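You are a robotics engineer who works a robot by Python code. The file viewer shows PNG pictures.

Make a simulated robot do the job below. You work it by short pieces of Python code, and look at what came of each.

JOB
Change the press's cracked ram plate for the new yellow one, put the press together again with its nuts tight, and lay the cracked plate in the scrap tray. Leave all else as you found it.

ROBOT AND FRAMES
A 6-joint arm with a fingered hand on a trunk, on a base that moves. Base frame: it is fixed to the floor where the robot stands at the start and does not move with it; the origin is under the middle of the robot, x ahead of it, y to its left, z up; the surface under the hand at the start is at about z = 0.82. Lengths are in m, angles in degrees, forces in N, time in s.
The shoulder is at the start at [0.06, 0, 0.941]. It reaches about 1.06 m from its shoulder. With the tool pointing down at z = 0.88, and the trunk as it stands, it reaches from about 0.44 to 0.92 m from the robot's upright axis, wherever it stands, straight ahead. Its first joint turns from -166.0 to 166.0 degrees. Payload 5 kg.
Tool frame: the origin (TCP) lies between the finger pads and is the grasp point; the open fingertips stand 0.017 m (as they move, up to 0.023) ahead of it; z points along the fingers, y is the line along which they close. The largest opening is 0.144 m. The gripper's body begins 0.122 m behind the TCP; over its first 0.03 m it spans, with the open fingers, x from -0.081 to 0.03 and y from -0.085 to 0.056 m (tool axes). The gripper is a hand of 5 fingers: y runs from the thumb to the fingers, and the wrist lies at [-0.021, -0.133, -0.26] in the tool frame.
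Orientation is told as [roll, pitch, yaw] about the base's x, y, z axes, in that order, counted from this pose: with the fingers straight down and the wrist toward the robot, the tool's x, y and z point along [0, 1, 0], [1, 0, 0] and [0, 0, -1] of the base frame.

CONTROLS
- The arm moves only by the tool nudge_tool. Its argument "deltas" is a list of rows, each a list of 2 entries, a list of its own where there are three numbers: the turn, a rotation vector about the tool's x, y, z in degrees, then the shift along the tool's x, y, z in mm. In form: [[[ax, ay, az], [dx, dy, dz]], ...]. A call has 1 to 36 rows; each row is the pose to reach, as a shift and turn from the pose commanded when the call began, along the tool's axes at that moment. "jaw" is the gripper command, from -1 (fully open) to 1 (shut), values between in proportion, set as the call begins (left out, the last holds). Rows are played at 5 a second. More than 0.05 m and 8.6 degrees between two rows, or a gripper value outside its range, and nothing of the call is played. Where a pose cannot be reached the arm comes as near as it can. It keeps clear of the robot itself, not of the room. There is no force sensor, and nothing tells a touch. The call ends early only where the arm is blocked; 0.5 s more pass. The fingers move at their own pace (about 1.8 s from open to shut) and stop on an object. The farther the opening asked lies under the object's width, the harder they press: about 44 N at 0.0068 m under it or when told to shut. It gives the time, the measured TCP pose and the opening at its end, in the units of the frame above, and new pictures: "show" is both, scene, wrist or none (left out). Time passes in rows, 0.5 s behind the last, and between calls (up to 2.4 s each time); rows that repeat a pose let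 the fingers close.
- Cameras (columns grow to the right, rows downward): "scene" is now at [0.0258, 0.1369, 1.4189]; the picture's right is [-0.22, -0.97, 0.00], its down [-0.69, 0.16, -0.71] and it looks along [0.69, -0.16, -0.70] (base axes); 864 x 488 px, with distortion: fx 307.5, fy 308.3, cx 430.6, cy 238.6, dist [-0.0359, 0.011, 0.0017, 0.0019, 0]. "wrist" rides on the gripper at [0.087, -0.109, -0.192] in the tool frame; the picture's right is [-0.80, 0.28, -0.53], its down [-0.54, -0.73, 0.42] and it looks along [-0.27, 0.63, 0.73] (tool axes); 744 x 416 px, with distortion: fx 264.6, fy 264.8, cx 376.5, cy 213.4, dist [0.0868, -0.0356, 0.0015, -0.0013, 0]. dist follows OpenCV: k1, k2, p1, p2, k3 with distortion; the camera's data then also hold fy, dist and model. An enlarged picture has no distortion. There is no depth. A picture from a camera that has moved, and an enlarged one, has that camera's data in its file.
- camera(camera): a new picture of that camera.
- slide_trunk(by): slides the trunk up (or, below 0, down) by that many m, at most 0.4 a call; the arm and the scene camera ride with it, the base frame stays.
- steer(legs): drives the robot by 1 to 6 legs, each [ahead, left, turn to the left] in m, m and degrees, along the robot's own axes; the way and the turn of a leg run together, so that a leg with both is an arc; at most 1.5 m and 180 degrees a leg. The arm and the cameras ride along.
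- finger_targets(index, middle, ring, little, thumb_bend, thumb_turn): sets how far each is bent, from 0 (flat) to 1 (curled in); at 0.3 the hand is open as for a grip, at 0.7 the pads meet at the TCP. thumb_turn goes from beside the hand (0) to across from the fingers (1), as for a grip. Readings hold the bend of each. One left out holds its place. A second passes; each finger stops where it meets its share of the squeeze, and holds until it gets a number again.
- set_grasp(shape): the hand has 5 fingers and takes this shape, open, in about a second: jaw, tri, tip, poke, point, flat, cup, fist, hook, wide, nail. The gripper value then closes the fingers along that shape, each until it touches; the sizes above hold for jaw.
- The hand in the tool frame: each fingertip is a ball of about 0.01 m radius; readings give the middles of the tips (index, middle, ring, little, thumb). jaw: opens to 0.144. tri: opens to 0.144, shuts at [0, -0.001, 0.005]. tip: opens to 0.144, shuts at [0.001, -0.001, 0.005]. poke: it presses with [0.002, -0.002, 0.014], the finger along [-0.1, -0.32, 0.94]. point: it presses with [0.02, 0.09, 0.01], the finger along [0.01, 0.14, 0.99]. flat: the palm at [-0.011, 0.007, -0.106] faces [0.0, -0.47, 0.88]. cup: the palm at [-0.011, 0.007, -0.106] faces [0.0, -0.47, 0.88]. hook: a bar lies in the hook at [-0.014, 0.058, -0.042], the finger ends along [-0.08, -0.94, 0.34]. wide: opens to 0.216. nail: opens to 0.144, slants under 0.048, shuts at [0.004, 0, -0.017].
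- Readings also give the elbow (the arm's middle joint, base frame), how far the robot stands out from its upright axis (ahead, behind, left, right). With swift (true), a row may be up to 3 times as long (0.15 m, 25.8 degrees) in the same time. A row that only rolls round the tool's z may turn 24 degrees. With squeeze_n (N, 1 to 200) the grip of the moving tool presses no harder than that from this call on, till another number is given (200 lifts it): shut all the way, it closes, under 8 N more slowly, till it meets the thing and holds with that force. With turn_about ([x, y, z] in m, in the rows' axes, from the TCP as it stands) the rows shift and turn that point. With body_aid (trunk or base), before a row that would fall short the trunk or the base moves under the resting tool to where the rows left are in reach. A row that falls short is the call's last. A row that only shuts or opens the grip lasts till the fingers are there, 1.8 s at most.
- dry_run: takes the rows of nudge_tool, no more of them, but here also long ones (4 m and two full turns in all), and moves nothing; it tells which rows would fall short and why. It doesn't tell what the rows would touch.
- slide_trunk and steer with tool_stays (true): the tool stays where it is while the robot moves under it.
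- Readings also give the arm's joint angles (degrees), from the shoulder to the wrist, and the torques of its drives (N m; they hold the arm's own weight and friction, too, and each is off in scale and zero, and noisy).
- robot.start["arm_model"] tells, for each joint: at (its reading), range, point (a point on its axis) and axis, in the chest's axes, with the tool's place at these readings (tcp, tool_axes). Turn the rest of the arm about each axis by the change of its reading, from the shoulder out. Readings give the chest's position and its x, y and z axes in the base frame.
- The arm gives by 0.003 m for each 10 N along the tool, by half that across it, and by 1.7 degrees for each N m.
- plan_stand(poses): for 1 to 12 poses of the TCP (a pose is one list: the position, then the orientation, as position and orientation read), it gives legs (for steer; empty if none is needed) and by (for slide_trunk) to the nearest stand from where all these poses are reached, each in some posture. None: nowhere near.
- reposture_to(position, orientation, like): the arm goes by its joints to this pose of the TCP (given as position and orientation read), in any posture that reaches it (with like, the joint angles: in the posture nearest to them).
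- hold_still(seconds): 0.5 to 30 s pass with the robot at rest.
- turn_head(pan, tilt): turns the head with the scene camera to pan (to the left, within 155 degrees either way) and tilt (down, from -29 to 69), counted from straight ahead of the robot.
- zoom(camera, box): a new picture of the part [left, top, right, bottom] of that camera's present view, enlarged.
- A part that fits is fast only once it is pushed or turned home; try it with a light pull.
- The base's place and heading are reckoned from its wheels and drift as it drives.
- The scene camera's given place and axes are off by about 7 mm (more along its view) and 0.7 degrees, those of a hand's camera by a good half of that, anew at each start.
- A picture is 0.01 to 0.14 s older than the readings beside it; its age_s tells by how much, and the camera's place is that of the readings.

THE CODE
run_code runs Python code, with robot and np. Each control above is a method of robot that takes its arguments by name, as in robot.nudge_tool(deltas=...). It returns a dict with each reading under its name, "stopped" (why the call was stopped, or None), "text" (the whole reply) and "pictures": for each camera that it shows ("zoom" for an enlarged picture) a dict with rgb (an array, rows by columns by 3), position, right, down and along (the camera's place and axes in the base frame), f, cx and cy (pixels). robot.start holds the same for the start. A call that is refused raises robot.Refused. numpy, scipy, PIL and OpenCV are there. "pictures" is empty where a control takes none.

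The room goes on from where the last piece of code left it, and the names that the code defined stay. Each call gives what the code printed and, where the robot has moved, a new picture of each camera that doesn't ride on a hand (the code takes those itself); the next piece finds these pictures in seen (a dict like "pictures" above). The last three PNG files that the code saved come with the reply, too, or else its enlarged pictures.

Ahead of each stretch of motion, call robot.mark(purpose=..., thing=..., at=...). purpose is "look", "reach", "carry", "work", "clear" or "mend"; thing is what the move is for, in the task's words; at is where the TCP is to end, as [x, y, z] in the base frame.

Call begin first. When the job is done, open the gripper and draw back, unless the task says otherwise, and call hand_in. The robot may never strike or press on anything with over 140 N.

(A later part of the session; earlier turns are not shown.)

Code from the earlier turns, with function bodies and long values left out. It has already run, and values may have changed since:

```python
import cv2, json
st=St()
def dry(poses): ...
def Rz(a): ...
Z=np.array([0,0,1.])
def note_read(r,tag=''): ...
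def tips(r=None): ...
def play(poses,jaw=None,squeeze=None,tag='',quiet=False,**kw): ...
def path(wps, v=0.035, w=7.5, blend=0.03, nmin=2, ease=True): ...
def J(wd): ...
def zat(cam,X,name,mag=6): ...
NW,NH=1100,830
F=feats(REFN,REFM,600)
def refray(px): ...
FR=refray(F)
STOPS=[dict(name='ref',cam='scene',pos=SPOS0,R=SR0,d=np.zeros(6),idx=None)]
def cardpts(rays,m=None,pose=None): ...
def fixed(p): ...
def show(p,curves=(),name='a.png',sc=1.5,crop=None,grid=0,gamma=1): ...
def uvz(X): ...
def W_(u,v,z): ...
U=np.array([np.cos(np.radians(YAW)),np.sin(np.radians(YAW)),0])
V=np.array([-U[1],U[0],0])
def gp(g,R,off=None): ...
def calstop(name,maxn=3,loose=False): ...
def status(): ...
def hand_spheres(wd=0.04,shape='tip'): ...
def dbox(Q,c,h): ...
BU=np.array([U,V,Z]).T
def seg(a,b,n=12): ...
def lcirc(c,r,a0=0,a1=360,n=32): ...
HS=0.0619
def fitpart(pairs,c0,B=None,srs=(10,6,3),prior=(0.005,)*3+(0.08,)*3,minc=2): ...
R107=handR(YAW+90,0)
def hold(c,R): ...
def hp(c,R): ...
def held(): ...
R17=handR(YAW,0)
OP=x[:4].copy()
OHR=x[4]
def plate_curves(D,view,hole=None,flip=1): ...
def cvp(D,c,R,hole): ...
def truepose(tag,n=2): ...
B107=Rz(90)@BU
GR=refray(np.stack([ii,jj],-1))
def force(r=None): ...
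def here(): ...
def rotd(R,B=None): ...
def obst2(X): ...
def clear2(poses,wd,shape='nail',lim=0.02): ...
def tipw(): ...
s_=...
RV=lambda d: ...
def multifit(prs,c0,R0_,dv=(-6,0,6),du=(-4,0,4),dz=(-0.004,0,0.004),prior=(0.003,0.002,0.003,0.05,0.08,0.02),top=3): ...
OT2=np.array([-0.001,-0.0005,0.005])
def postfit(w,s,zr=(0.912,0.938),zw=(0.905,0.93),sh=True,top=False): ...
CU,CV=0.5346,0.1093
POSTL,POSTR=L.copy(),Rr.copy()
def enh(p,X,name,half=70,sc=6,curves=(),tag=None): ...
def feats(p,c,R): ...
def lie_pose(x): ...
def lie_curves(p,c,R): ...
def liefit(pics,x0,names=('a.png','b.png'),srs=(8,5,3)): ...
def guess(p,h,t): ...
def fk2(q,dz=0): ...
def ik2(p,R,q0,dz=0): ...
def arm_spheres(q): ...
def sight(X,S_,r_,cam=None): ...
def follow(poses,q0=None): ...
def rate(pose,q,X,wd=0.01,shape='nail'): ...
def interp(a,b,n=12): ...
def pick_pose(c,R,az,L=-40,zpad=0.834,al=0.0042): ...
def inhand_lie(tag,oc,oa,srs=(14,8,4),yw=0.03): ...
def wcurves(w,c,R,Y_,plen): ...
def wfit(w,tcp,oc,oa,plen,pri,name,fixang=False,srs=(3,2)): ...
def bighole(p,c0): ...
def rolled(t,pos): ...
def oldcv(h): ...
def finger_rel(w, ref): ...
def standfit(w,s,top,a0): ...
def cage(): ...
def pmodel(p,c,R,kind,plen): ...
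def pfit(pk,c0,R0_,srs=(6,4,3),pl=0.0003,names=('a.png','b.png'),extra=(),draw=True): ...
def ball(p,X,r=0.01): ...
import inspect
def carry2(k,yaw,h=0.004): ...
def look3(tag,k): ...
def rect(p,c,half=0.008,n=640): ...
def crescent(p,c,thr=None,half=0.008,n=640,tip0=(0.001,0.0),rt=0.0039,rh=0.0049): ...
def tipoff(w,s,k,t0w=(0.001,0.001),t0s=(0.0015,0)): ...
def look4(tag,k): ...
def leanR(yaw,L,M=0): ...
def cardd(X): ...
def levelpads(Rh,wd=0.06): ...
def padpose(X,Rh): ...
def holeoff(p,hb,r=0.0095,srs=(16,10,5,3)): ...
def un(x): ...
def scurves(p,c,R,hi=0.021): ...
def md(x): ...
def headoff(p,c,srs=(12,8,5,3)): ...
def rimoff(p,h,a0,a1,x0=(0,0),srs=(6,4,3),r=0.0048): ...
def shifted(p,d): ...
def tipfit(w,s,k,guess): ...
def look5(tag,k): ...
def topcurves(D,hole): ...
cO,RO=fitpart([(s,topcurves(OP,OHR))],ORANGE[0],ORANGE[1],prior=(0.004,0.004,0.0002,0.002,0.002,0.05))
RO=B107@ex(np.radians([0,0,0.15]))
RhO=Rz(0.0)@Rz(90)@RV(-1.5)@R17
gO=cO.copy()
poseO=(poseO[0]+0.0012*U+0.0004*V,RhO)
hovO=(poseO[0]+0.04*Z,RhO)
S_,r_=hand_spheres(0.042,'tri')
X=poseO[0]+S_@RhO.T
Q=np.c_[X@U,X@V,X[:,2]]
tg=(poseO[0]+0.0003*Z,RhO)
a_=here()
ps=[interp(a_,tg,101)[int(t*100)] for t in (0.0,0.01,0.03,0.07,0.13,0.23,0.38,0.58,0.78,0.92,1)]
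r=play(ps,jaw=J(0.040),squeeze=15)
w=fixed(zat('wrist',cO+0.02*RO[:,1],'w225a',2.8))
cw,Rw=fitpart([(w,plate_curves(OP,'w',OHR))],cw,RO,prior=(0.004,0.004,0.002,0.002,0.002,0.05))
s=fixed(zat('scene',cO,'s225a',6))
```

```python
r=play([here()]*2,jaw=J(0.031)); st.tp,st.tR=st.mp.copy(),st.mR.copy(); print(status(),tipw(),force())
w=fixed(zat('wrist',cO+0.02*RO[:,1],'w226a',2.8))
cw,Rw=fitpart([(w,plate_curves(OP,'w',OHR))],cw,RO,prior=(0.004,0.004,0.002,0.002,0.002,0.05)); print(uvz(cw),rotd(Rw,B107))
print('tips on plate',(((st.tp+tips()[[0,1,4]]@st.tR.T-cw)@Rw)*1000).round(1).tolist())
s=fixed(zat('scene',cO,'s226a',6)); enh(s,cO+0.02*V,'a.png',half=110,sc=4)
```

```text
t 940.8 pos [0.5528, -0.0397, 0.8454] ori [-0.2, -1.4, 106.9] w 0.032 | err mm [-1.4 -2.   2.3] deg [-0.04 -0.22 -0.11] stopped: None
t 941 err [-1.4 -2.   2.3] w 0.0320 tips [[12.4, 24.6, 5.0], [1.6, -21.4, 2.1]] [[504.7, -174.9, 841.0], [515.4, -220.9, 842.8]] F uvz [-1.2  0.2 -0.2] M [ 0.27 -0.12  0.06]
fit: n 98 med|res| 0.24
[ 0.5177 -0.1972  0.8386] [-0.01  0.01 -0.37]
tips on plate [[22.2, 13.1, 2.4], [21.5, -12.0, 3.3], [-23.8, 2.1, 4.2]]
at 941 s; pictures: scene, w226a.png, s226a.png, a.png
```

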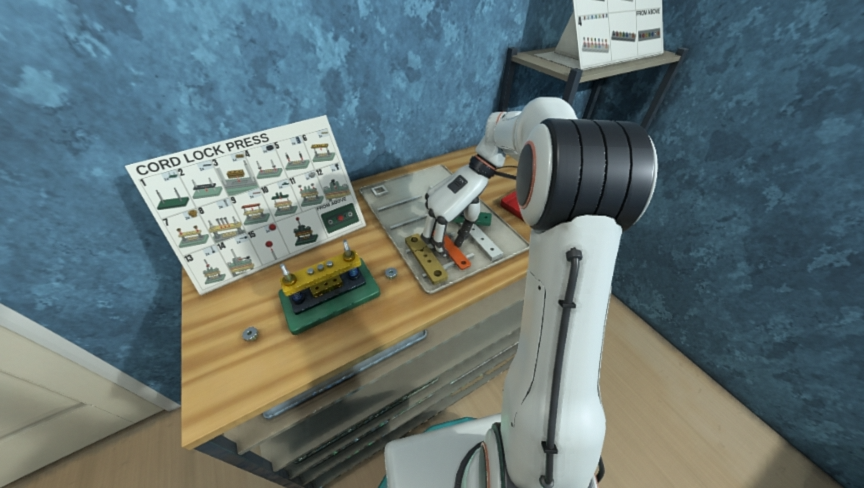

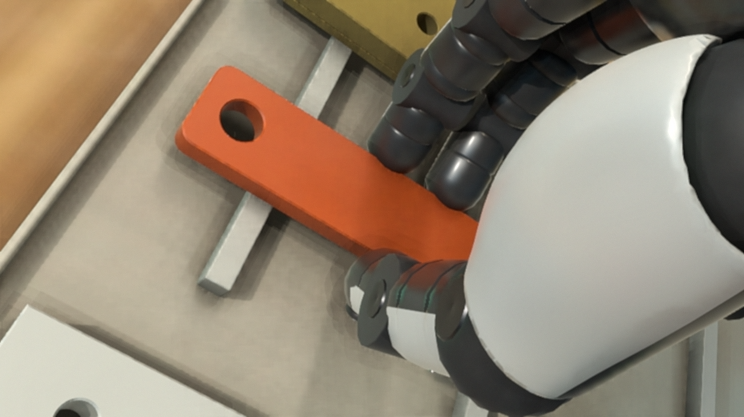

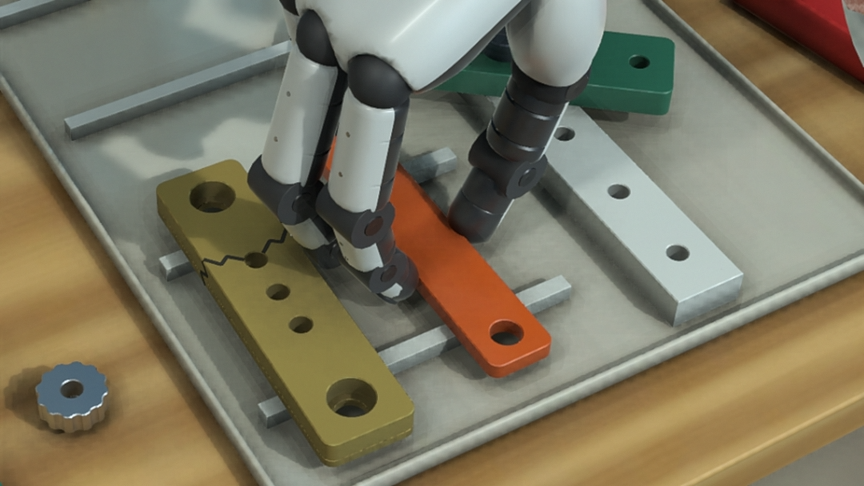

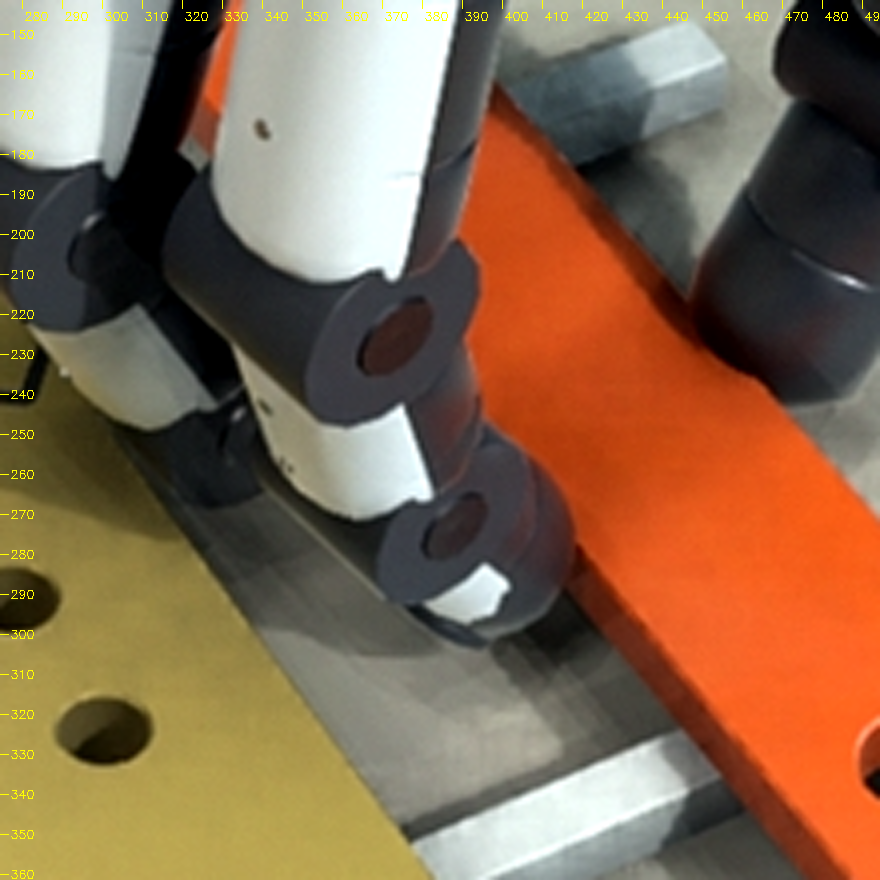

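```python
p0=st.p.copy()
r=play([(p0-0.0008*V-z*Z,st.R) for z in (0.0005,0.0018,0.0028)],jaw=J(0.035)); st.tp,st.tR=st.mp.copy(),st.mR.copy(); print(status(),tipw(),force())
w=fixed(zat('wrist',cO+0.02*RO[:,1],'w227a',2.8))
cw,Rw=fitpart([(w,plate_curves(OP,'w',OHR))],cw,RO,prior=(0.004,0.004,0.002,0.002,0.002,0.05)); print(uvz(cw),rotd(Rw,B107))
print('tips on plate',(((st.tp+tips()[[0,1,4]]@st.tR.T-cw)@Rw)*1000).round(1).tolist())
s=fixed(zat('scene',cO,'s227a',6)); enh(s,cO+0.005*V,'a.png',half=110,sc=4)
```

```text
t 941.9 pos [0.5522, -0.0393, 0.8418] ori [-0.1, -1.6, 106.9] w 0.0341 | err mm [-2.2 -0.8  1.5] deg [ 0.12 -0.07 -0.1 ] stopped: None
t 942 err [-2.2 -0.8  1.5] w 0.0341 tips [[12.0, 26.0, 4.9], [-0.5, -23.5, 2.9]] [[504.6, -172.9, 837.6], [517.0, -222.4, 838.2]] F uvz [-1.9 -0.2  2.8] M [ 0.28 -0.22  0.01]
fit: n 98 med|res| 0.25
[ 0.5174 -0.1981  0.839 ] [-0.01  0.02 -0.56]
tips on plate [[25.1, 13.0, -1.4], [25.2, -10.8, -0.1], [-24.3, 0.1, -0.8]]
at 942 s; pictures: scene, w227a.png, s227a.png, a.png
```

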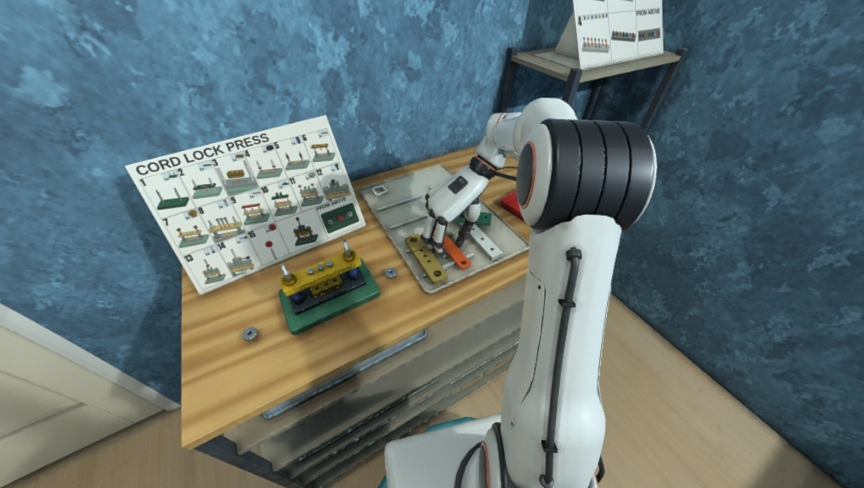

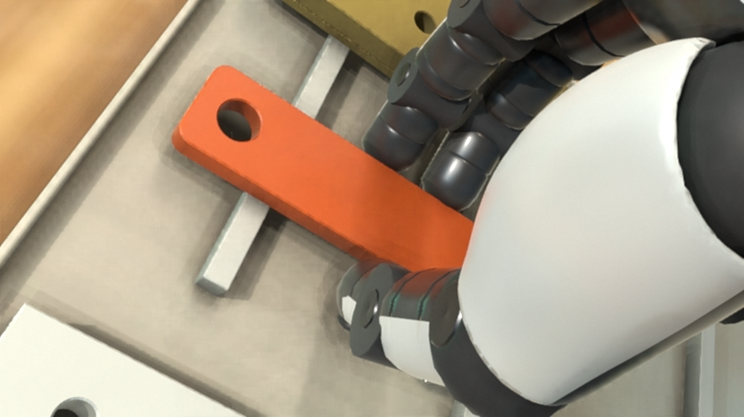

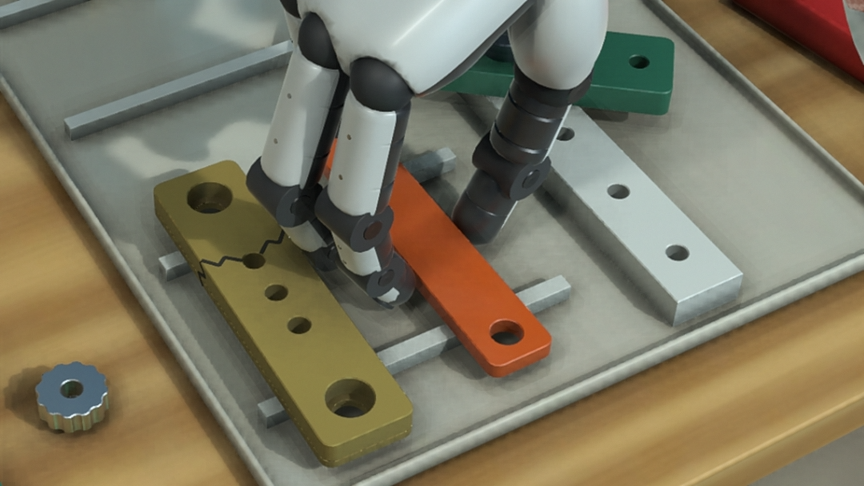

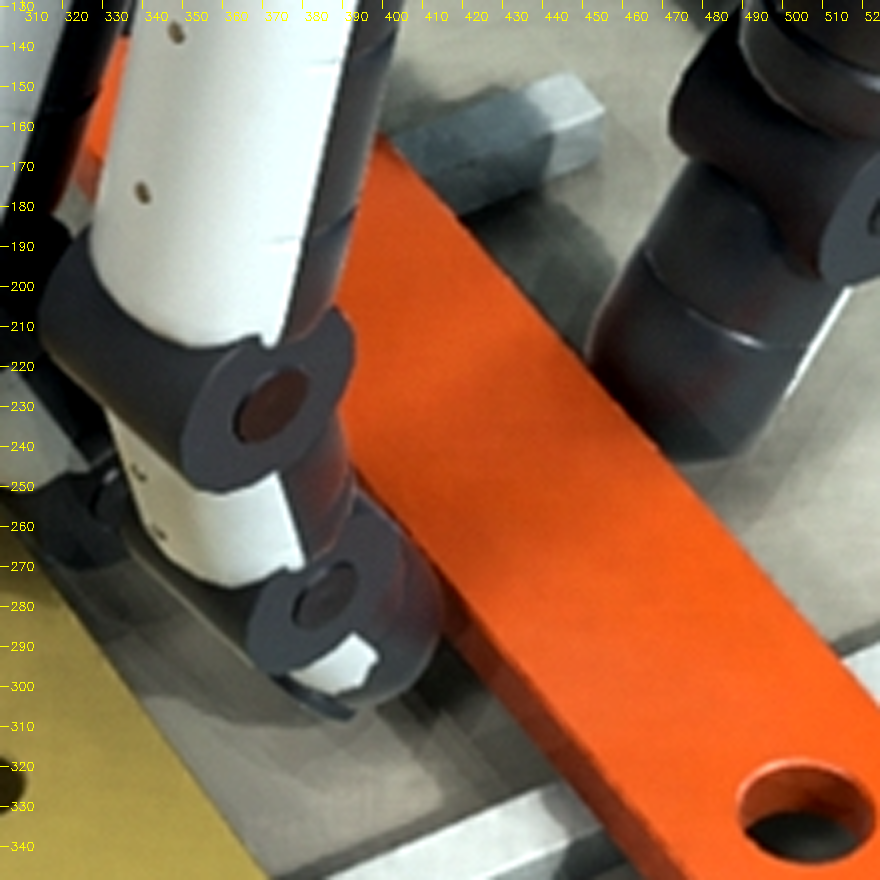

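```python
r=play([here()]*3,jaw=J(0.010),squeeze=15,quiet=True); st.tp,st.tR=st.mp.copy(),st.mR.copy(); print(status(),tipw(),force())
st.oc=st.tR.T@(cw-st.tp); st.oR=st.tR.T@Rw
robot.mark(purpose='carry',thing='orange plate',at=[float(x) for x in W_(CU,CV,0.937)])
r=play([(st.p+z*Z,st.R) for z in (0.002,0.005,0.010,0.016)],quiet=True); st.tp,st.tR=st.mp.copy(),st.mR.copy(); print(status(),tipw(),force())
c0,R0_=held()
w=fixed(zat('wrist',c0+0.02*RO[:,1],'w228a',2.8)); s=fixed(zat('scene',c0,'s228a',6))
PRs=[(w,plate_curves(OP,'w',OHR))]
cw,Rw=multifit(PRs,c0,R0_,dv=(-2,2),du=(-2,0,2),dz=(-0.003,0),prior=(0.002,0.002,0.003,0.05,0.05,0.02)); print(rotd(Rw,B107))
print('tips on plate',(((st.tp+tips()[[0,1,4]]@st.tR.T-cw)@Rw)*1000).round(1).tolist())
show(w,cvp(OP,cw,Rw,OHR),'a.png',sc=1.4); show(s,cvp(OP,cw,Rw,OHR),'b.png',sc=1.4)
```

```text
t 943 err [-1.4 -1.2  0.6] w 0.0292 tips [[11.3, 23.0, 4.6], [-0.3, -21.9, 2.4]] [[506.0, -176.5, 836.8], [517.5, -221.5, 838.0]] F uvz [-0.9  0.1 -1.5] M [ 0.12  0.03 -0.03]
t 944 err [-2.3 -1.5 -0.2] w 0.0288 tips [[12.4, 23.7, 5.5], [-0.3, -21.9, 2.4]] [[503.9, -175.8, 851.1], [516.6, -221.5, 853.2]] F uvz [-1.2  1.1 -6.5] M [ 0.21 -0.31 -0.15]
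  82 [ 517.  -198.9  856.9] [-1.98  0.66 89.64]
  82 [ 517.  -198.9  857. ] [-2.03  0.61 89.61]
  82 [ 517.  -199.   857.1] [-2.11  0.57 89.57]
[-0.84  1.68 -0.35]
tips on plate [[23.1, 13.3, -4.9], [23.2, -12.2, -4.7], [-22.5, 0.4, -4.4]]
at 944 s; pictures: scene, s228a.png, a.png, b.png
```

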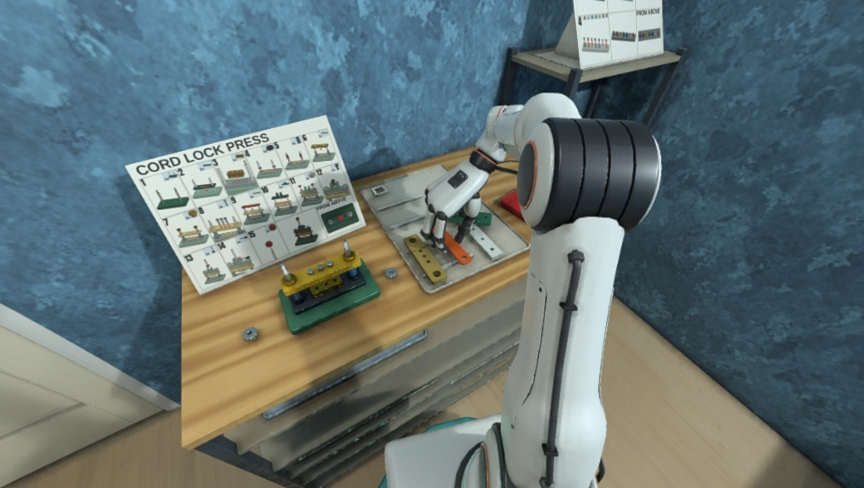

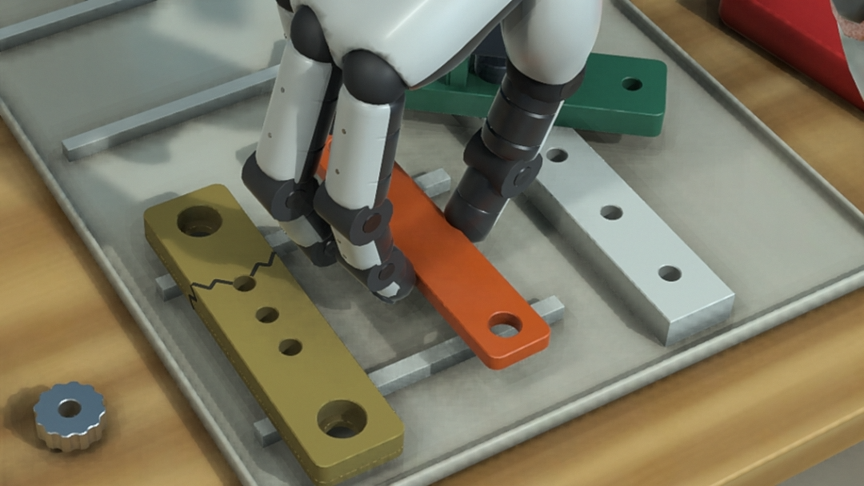

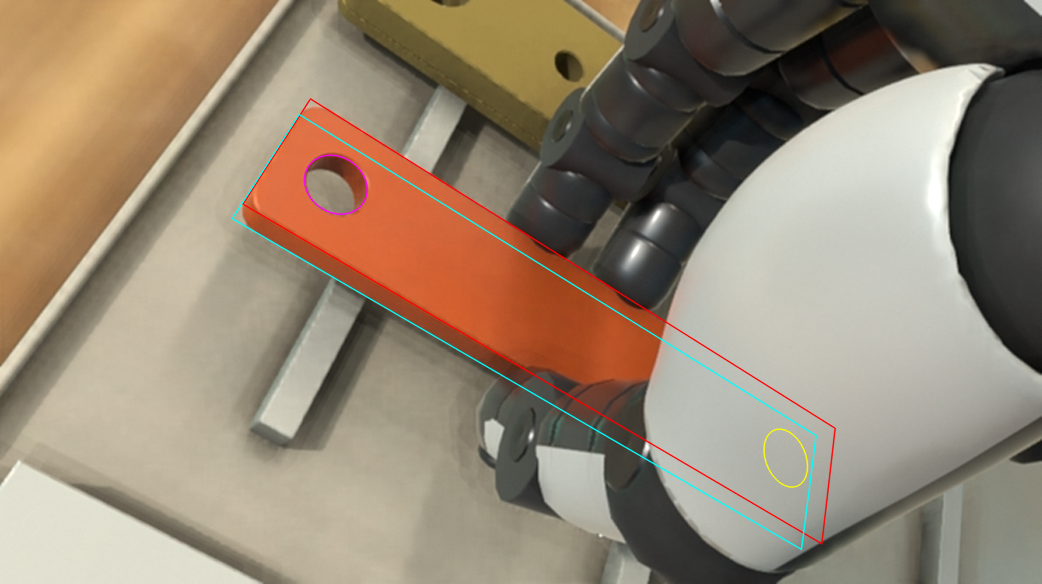

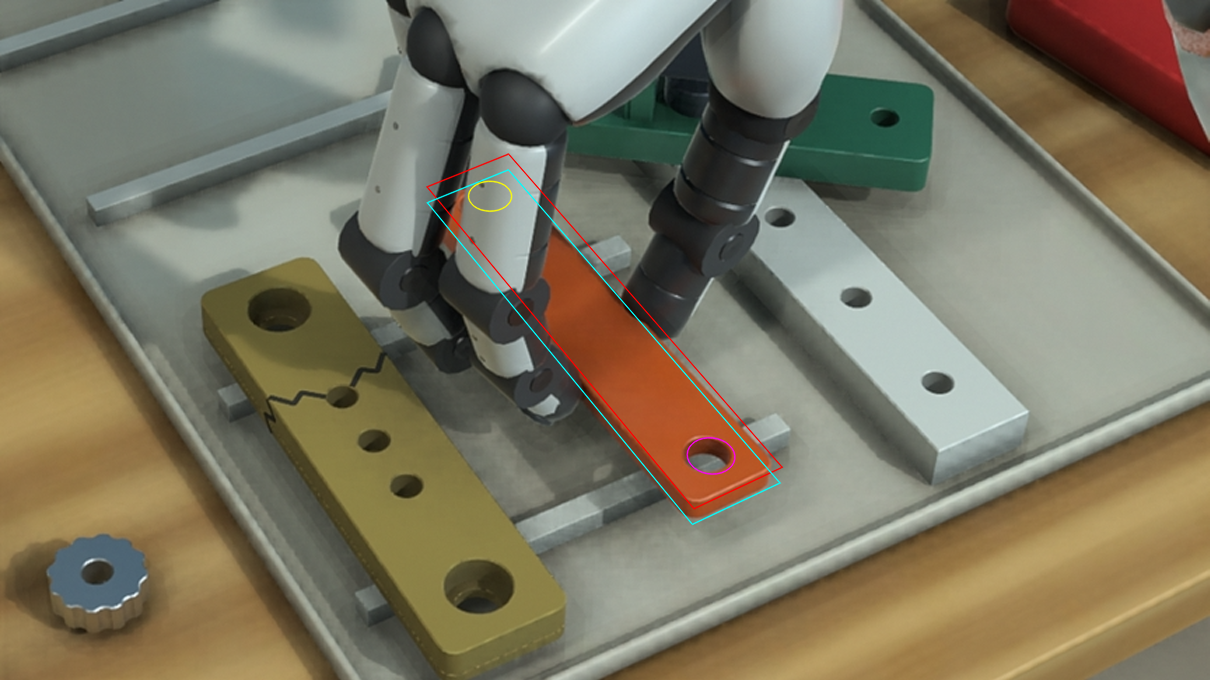

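```python
hu,hv,th=OP[1:4]
sc_=[seg([-hu,0.02,0],[-hu,hv-0.008,0],30),seg([hu,0.03,0],[hu,hv-0.008,0],20),seg([hu,0.03,-th],[hu,hv-0.008,-th],20),seg([-0.009,hv,0],[0.009,hv,0]),seg([-0.009,hv,-th],[0.009,hv,-th]),lcirc([0,HS,0],OHR),seg([-hu,-0.035,0],[-hu,-0.015,0],12)]
PRs=[(w,plate_curves(OP,'w',OHR)),(s,sc_)]
cw,Rw=multifit(PRs,c0,R0_,dv=(-3,0,3),du=(-2,0,2),dz=(-0.002,0.001),prior=(0.002,0.002,0.003,0.05,0.05,0.02)); print(rotd(Rw,B107))
print('tips on plate',(((st.tp+tips()[[0,1,4]]@st.tR.T-cw)@Rw)*1000).round(1).tolist())
show(w,cvp(OP,cw,Rw,OHR),'a.png',sc=1.4); show(s,cvp(OP,cw,Rw,OHR),'b.png',sc=1.4)
```

```text
170 [ 517.4 -197.8  853.8] [ 1.66  0.93 90.24]
  170 [ 517.4 -197.7  853.8] [ 1.58  0.98 90.26]
  170 [ 517.4 -197.7  853.9] [ 1.53  0.95 90.3 ]
[ 1.65 -0.47  0.24]
tips on plate [[22.0, 13.3, -3.2], [21.8, -12.2, -1.9], [-23.8, 0.9, -0.5]]
at 944 s; pictures: a.png, b.png
```

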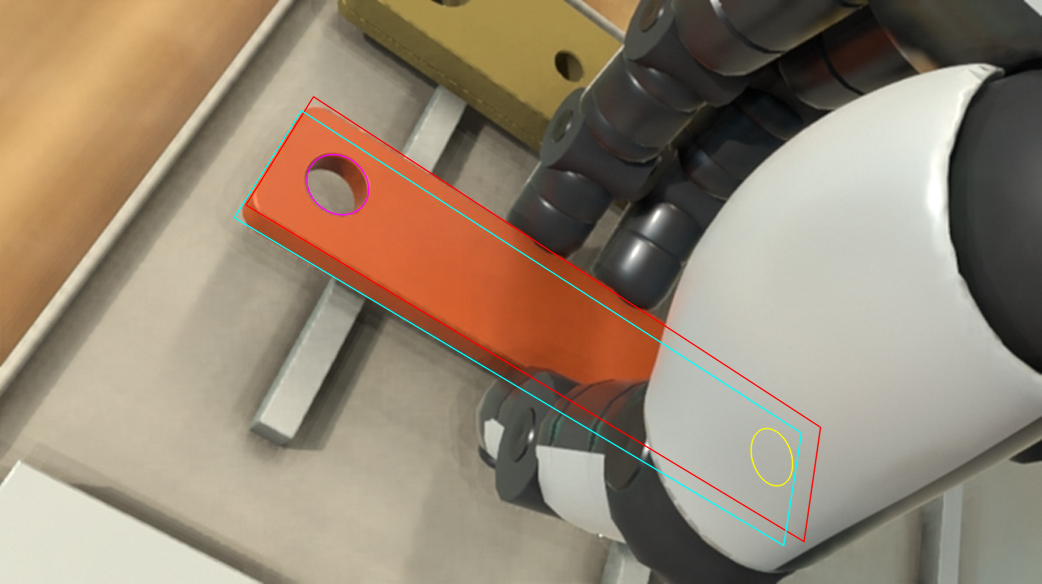

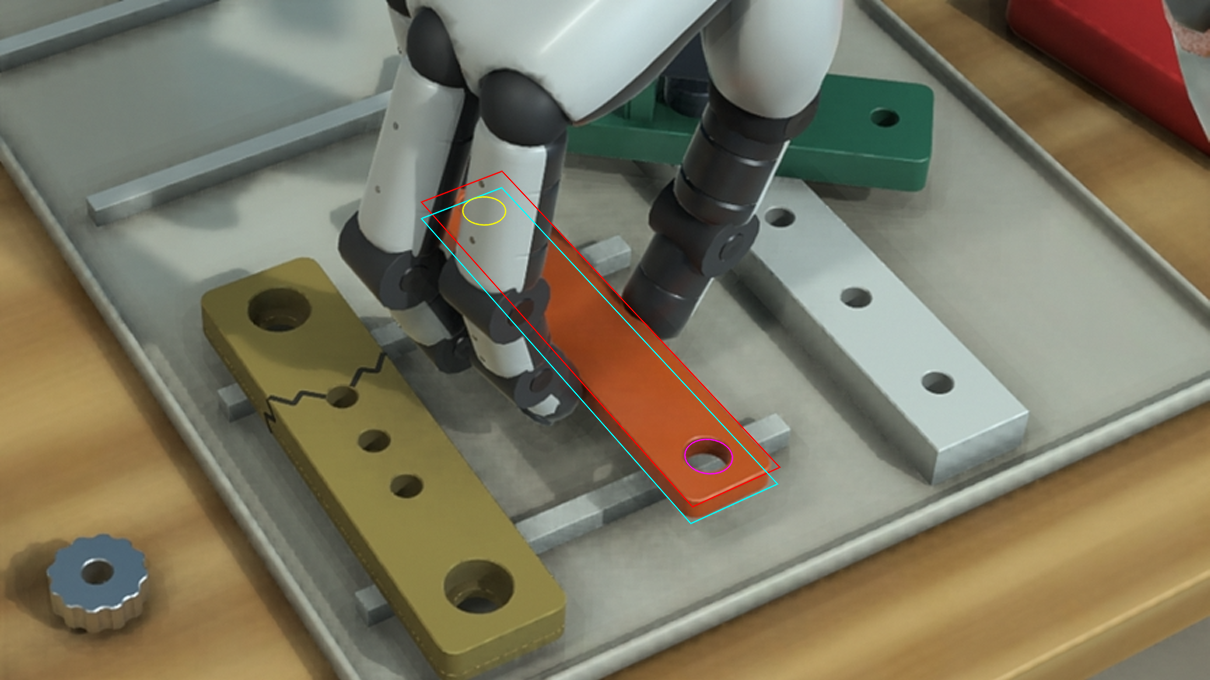

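```python
hold(cw,Rw)
RP_=Rz(1.1)@BU; CP=(POSTL+POSTR)/2; CP[2]=0; print(uvz(CP))
def ppose(c,yaw): return hp(c,Rz(yaw)@BU)
tg=ppose(CP+0.9765*Z,1.1); tg=(tg[0]+0.001*U+0.001*Z,tg[1])
ps=path([(st.p+0.04*Z,st.R),ppose(W_(0.52,-0.12,0.975),62),ppose(W_(0.53,0.02,1.003),20),(tg[0]+0.02*Z,tg[1]),tg],v=0.023,w=6,blend=0.02)
pts=np.array([[a,b,-0.007] for a in (-0.015,0.015) for b in np.linspace(-0.0756,0.0756,16)])
print(len(ps),[round(min(float(d.min()) for n,d in obst2(p+(st.oc+pts@st.oR.T)@R.T).items())*1000) for p,R in ps],clear2(ps,0.029,'tri',0.03)); print(dry(ps)[:60])
r=play(ps); print(status(),force())
def otrue(tag):
    truepose(tag)
    if np.linalg.norm(st.tp-st.p)>0.007: STOPS.pop(); st.tp,st.tR=st.mp.copy(),st.mR.copy(); print('using measured')
def olook(tag,zr=(0.926,0.938),zw=(0.926,0.938),sh=True,top=False):
    otrue(tag); c0=st.tp+st.tR@st.oc; R0_=st.tR@st.oR
    w=fixed(zat('wrist',c0+0.025*R0_[:,1]-0.01*Z,'w'+tag+'a',2.8)); s=fixed(zat('scene',c0-0.012*Z,'s'+tag+'a',6))
    sc_=[seg([-hu,sg*0.025,z],[-hu,sg*(hv-0.008),z]) for sg in(1,-1) for z in (0,-th)]+[seg([hu,0.032,0],[hu,0.068,0]),seg([hu,-0.035,0],[hu,-0.068,0]),seg([-0.009,hv,0],[0.009,hv,0]),seg([-0.009,-hv,0],[0.009,-hv,0]),lcirc([0,HS,0],OHR),lcirc([0,-HS,0],OHR)]
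    PR=[(w,plate_curves(OP,'w',OHR)),(s,sc_)]
    c,R=multifit(PR,c0,R0_,dv=(0,),du=(-1.5,1.5),dz=(-0.0015,0.0015),prior=(0.002,0.002,0.002,0.03,0.03,0.02),top=2)
    (L,Rr),m=postfit(w,s,zr=zr,zw=zw,sh=sh,top=top)
    for sg,P_ in ((1,L),(-1,Rr)): print('  hole-post',sg,(uvz(c+R@np.array([0,sg*HS,-th])-P_)*1000).round(1))
    print('  tips on plate',(((st.tp+tips()[[0,1,4]]@st.tR.T-c)@R)*1000).round(1).tolist())
    cv=cvp(OP,c,R,OHR)
    for (p,_),n in zip(PR,('a.png','b.png')): show(p,cv+[e for q,e in m if q is p],n,sc=1.5,gamma=0.7)
    st.oc=st.tR.T@(c-st.tp); st.oR=st.tR.T@R
    return c,R,L,Rr
c,R,L,Rr=olook('229')
```

```text
[0.5346 0.1093 0.    ]
21 [32, 47, 67, 84, 101, 118, 134, 120, 102, 85, 64, 46, 34, 29, 29, 31, 31, 29, 24, 17, 12] {'table': (27, 0), 'studR': (27, 14)}
every row is in reach
fingertips at the last pose, as now be
t 949.6 pos [0.4769, 0.2609, 0.9796] ori [-1.8, -0.7, 17.9] w 0.0286 | err mm [-1.1 -0.8 -0.2] deg [-0.02  0.24  0.11] stopped: None
t 950 err [-1.1 -0.8 -0.2] w 0.0286 tips [[12.4, 22.9, 4.6], [-0.3, -21.9, 2.4]] F uvz [-0.3  0.4 -2.5] M [-0.21  0.16 -0.16]
true-cmd uvz mm [311.5 315.7  -8.4] z 0.9713
using measured
  197 [531.9 107.3 977.1] [-0.54  1.11  2.73]
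  96 [533.8 107.  978.8] [1.97 0.49 1.87]
fit: n 73 med|res| 0.29
 posts [535.2 109.4   1.2]
  hole-post 1 [ -5.3  -2.2 969.6]
  hole-post -1 [ -1.6  -2.1 970.7]
  tips on plate [[24.0, 14.3, -1.6], [24.0, -11.2, -1.4], [-21.3, 3.1, -0.5]]
at 950 s; pictures: scene, s229a.png, a.png, b.png
```

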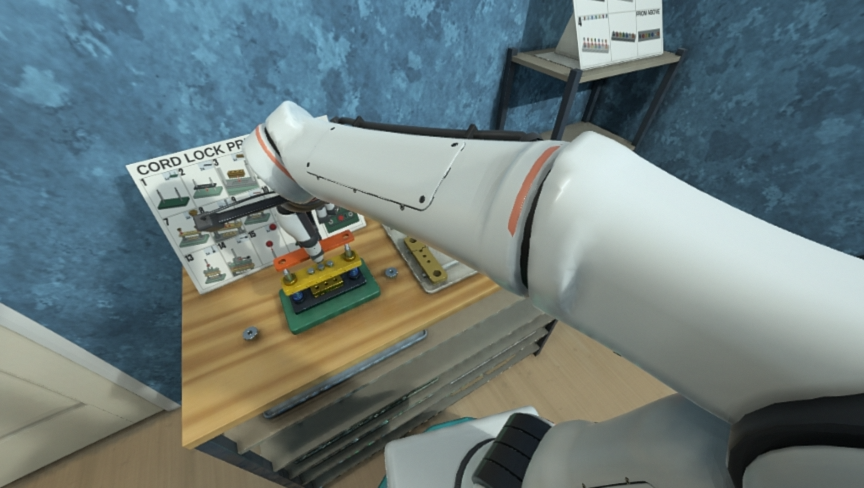

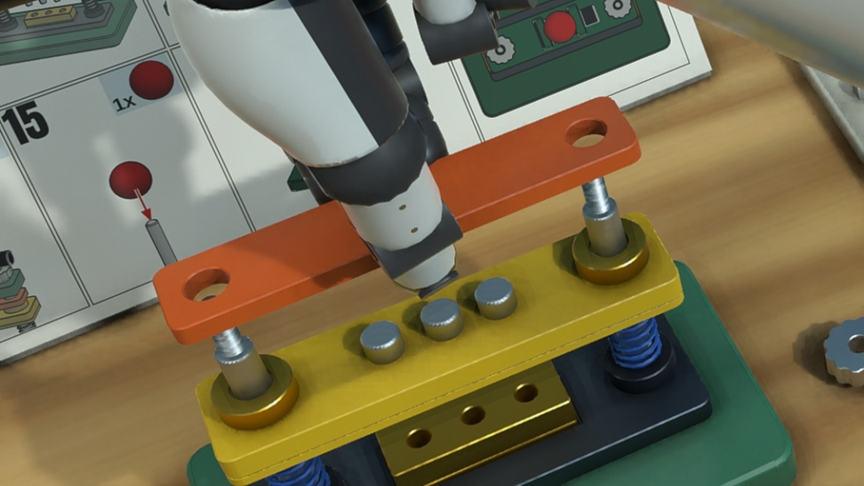

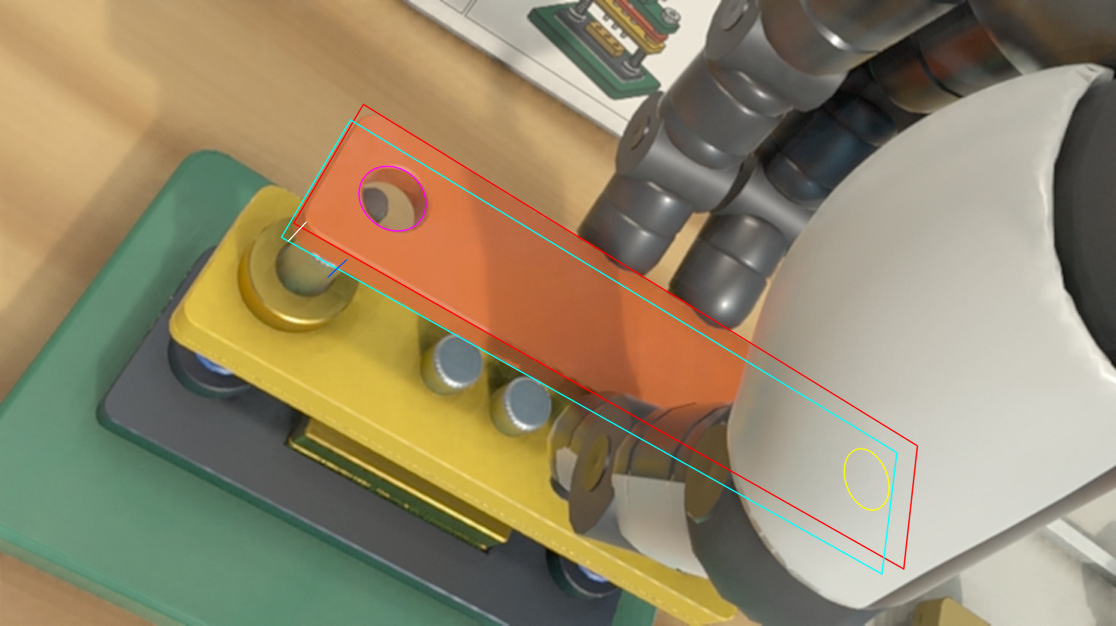

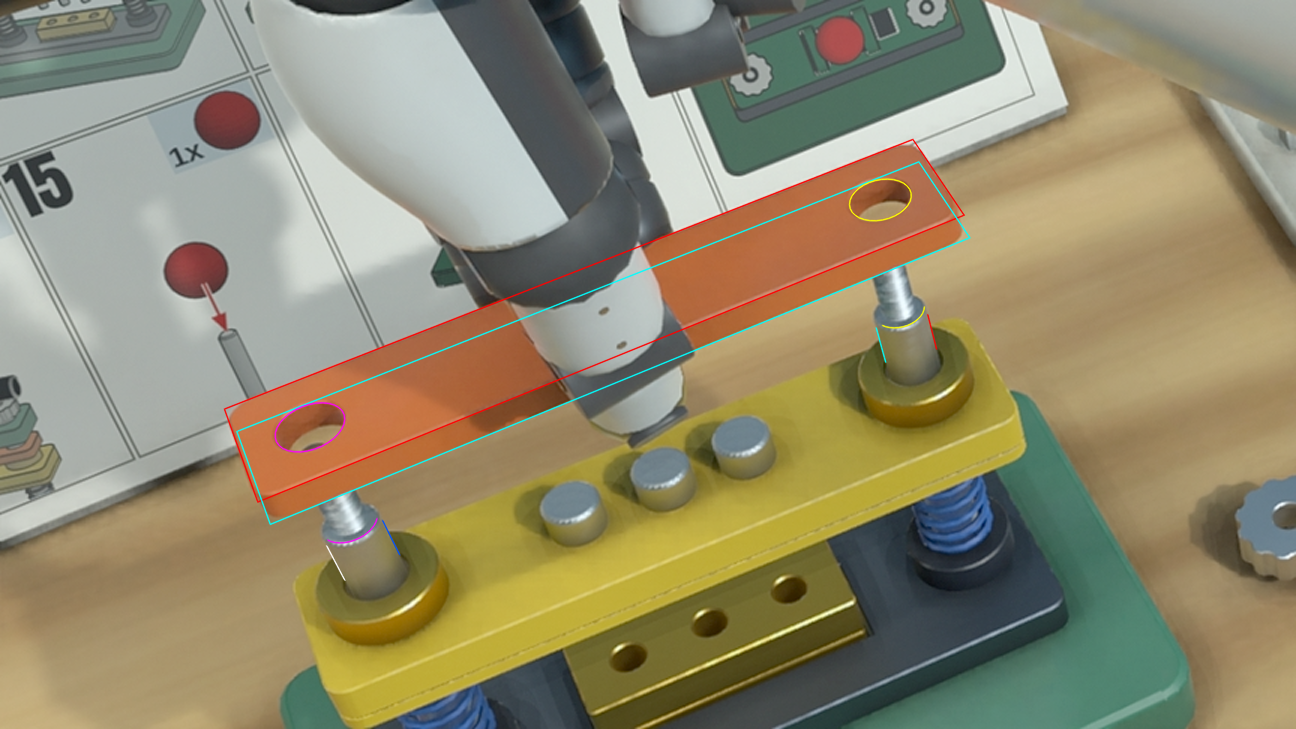

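```python
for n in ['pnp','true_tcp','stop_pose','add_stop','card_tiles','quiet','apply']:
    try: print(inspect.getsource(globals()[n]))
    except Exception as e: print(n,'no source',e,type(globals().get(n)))
s_=calstop('w229x',2,loose=True); print({k:(v if np.size(v)<10 else np.shape(v)) for k,v in s_.items() if k!='tiles'})
```

```text
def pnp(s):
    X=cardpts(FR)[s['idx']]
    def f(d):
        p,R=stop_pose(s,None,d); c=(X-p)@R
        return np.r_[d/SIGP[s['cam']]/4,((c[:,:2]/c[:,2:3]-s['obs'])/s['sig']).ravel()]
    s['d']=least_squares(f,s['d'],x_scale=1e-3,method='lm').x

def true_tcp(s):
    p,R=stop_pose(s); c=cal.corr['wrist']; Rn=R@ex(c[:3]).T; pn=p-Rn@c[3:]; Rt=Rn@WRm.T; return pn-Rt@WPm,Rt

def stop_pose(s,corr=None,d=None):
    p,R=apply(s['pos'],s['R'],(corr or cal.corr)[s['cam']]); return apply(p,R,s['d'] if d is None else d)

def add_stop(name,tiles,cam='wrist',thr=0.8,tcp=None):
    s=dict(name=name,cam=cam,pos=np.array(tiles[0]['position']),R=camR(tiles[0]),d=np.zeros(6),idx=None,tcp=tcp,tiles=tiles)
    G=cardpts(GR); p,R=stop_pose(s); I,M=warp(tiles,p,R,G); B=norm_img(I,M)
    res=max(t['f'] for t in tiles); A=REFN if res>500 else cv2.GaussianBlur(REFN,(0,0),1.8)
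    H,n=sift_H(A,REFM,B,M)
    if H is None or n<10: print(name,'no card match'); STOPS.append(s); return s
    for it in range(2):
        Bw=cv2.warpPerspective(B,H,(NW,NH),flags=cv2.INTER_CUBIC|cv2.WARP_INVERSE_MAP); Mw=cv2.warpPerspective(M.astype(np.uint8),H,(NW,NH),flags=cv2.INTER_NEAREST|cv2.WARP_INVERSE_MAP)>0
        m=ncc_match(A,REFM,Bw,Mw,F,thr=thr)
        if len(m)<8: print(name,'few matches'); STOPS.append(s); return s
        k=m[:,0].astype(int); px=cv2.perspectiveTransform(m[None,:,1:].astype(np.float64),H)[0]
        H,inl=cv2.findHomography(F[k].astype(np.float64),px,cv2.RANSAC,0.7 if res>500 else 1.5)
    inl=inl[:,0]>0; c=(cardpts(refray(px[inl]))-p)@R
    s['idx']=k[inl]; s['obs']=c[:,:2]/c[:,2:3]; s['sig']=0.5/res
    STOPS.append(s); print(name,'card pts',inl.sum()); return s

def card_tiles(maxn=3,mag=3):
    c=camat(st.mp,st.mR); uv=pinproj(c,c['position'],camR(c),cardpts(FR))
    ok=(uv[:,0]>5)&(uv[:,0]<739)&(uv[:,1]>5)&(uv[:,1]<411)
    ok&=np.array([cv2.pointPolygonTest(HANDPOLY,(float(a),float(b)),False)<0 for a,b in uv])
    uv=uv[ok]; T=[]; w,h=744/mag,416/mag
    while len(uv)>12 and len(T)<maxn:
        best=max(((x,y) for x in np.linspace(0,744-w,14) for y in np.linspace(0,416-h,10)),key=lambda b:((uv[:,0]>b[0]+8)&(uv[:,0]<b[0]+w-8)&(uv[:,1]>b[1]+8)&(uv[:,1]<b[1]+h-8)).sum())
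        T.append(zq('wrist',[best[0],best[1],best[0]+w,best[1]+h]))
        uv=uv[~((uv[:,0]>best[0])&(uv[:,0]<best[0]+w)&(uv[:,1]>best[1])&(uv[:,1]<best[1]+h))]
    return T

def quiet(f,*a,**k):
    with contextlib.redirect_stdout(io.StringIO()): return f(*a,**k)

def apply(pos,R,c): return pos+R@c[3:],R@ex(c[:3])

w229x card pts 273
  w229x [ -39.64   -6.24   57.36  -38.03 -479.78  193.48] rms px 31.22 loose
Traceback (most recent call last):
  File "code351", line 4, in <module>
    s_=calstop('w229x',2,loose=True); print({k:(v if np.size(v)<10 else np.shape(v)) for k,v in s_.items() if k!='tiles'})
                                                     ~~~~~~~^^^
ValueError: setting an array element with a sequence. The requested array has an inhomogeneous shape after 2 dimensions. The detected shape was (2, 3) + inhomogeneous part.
at 950 s; pictures: 1523_zoom.png, 1524_zoom.png
```

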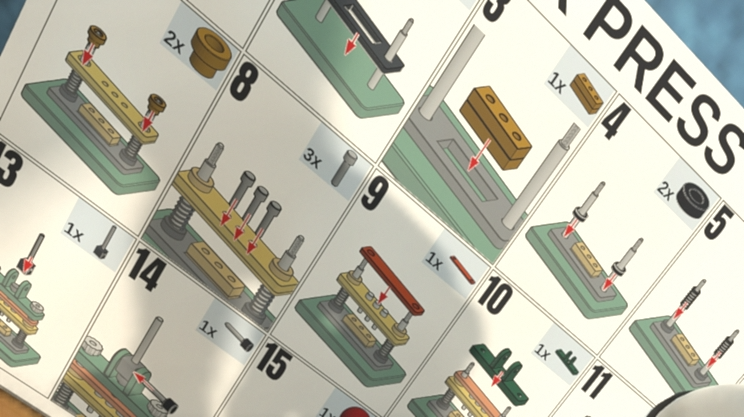

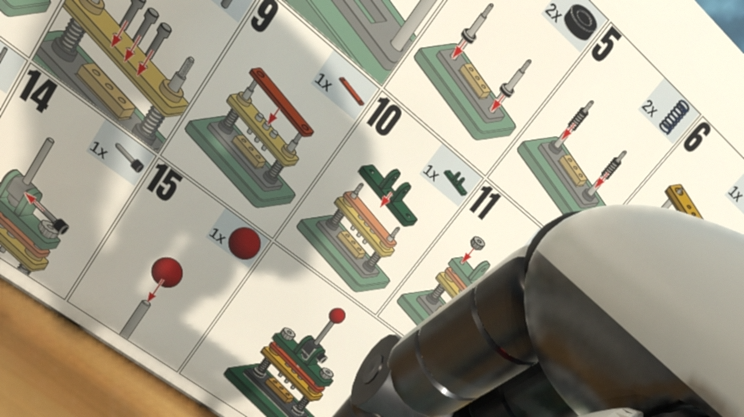

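```python
STOPS.pop()
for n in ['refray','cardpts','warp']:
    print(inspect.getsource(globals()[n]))
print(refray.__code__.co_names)
for n in refray.__code__.co_names:
    if n in globals() and not callable(globals()[n]) and n!='np': print(n,type(globals()[n]),np.shape(globals()[n]) if not isinstance(globals()[n],dict) else globals()[n].keys(), globals()[n] if np.size(globals()[n])<20 and not isinstance(globals()[n],dict) else '')
print(F[:3],FR[:3],GR.shape,NW,NH)
```

```text
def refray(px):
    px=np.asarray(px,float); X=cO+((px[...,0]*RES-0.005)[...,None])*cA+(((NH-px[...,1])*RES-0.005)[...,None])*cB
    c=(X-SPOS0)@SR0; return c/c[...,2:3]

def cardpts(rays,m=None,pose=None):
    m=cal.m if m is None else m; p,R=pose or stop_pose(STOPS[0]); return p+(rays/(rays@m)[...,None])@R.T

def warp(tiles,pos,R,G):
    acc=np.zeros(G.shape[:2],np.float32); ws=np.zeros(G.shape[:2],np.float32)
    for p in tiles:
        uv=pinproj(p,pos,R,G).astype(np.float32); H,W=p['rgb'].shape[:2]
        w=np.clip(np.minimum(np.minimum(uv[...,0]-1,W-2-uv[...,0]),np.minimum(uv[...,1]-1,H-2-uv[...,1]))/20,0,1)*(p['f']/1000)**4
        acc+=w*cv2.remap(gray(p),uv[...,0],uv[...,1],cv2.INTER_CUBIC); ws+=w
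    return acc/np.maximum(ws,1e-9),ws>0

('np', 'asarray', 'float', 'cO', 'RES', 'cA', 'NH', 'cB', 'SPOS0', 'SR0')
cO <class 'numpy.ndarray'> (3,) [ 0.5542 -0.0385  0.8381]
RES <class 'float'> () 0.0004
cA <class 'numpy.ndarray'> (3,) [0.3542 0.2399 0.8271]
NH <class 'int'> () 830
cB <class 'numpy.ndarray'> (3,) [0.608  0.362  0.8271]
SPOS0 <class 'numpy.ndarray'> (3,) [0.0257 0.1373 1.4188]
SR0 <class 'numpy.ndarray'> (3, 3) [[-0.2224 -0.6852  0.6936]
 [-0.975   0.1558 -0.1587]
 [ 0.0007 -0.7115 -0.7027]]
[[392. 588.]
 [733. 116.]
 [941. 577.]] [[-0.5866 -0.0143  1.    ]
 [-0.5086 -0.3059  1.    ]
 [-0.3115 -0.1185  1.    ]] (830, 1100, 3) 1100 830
at 950 s; pictures: none, as the robot has not moved
```

```python
_HREF=cv2.findHomography(F.astype(np.float64),FR[:,:2].astype(np.float64),0)[0]
def refray(px):
    px=np.asarray(px,float); c=np.concatenate([px,np.ones(px.shape[:-1]+(1,))],-1)@_HREF.T; return c/c[...,2:3]
print(np.abs(refray(F)-FR).max(),np.abs(refray(np.array([[500.,300.]]))-GR[300,500]).max())
print([(uvz(x)*1000).round(0) for x in cardpts(refray(np.array([[0,800.],[1090,800],[1090,0]])))])
for s_ in STOPS[-8:]: print(s_['name'],(s_['d']*1000).round(1),s_['idx'] is not None)
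c,R,L,Rr=olook('229b')
```

```text
2.7106256128561768e-09 1.3821288558091283e-10
[array([683., 370., 828.]), array([714., -50., 826.]), array([ 863.,  -28., 1086.])]
w165 [ 1.1  0.1 -0.3  0.  -0.2 -0.1] True
w166 [ 1.7 -1.6 -0.7  1.  -0.7 -0.2] True
w167 [ 1.5  0.5 -0.8  0.4 -0.2 -0.2] True
w171 [ 1.1 -1.9  0.6  0.2  0.6 -0.3] True
w172 [ 1.  -1.2 -0.4  0.   0.1  1. ] True
w173 [0.2 1.1 0.1 0.2 1.3 0.4] True
w174 [ 0.6  0.8 -0.6  0.4  0.5  2. ] True
w175 [ 1.1 -1.5 -1.4 -0.   0.4  0.4] True
true-cmd uvz mm [-1.7 -1.3 -0.2] z 0.9796
  213 [532.6 107.3 976.5] [-0.9   1.03  2.34]
  213 [532.6 107.3 976.5] [-0.9   1.04  2.34]
fit: n 75 med|res| 0.27
 posts [534.7 109.2   1.7]
  hole-post 1 [ -3.1  -2.1 968.6]
  hole-post -1 [ -1.4  -2.  970.4]
  tips on plate [[22.7, 13.6, -1.0], [22.9, -11.9, -0.9], [-22.4, 2.1, 0.0]]
at 950 s; pictures: s229ba.png, a.png, b.png
```

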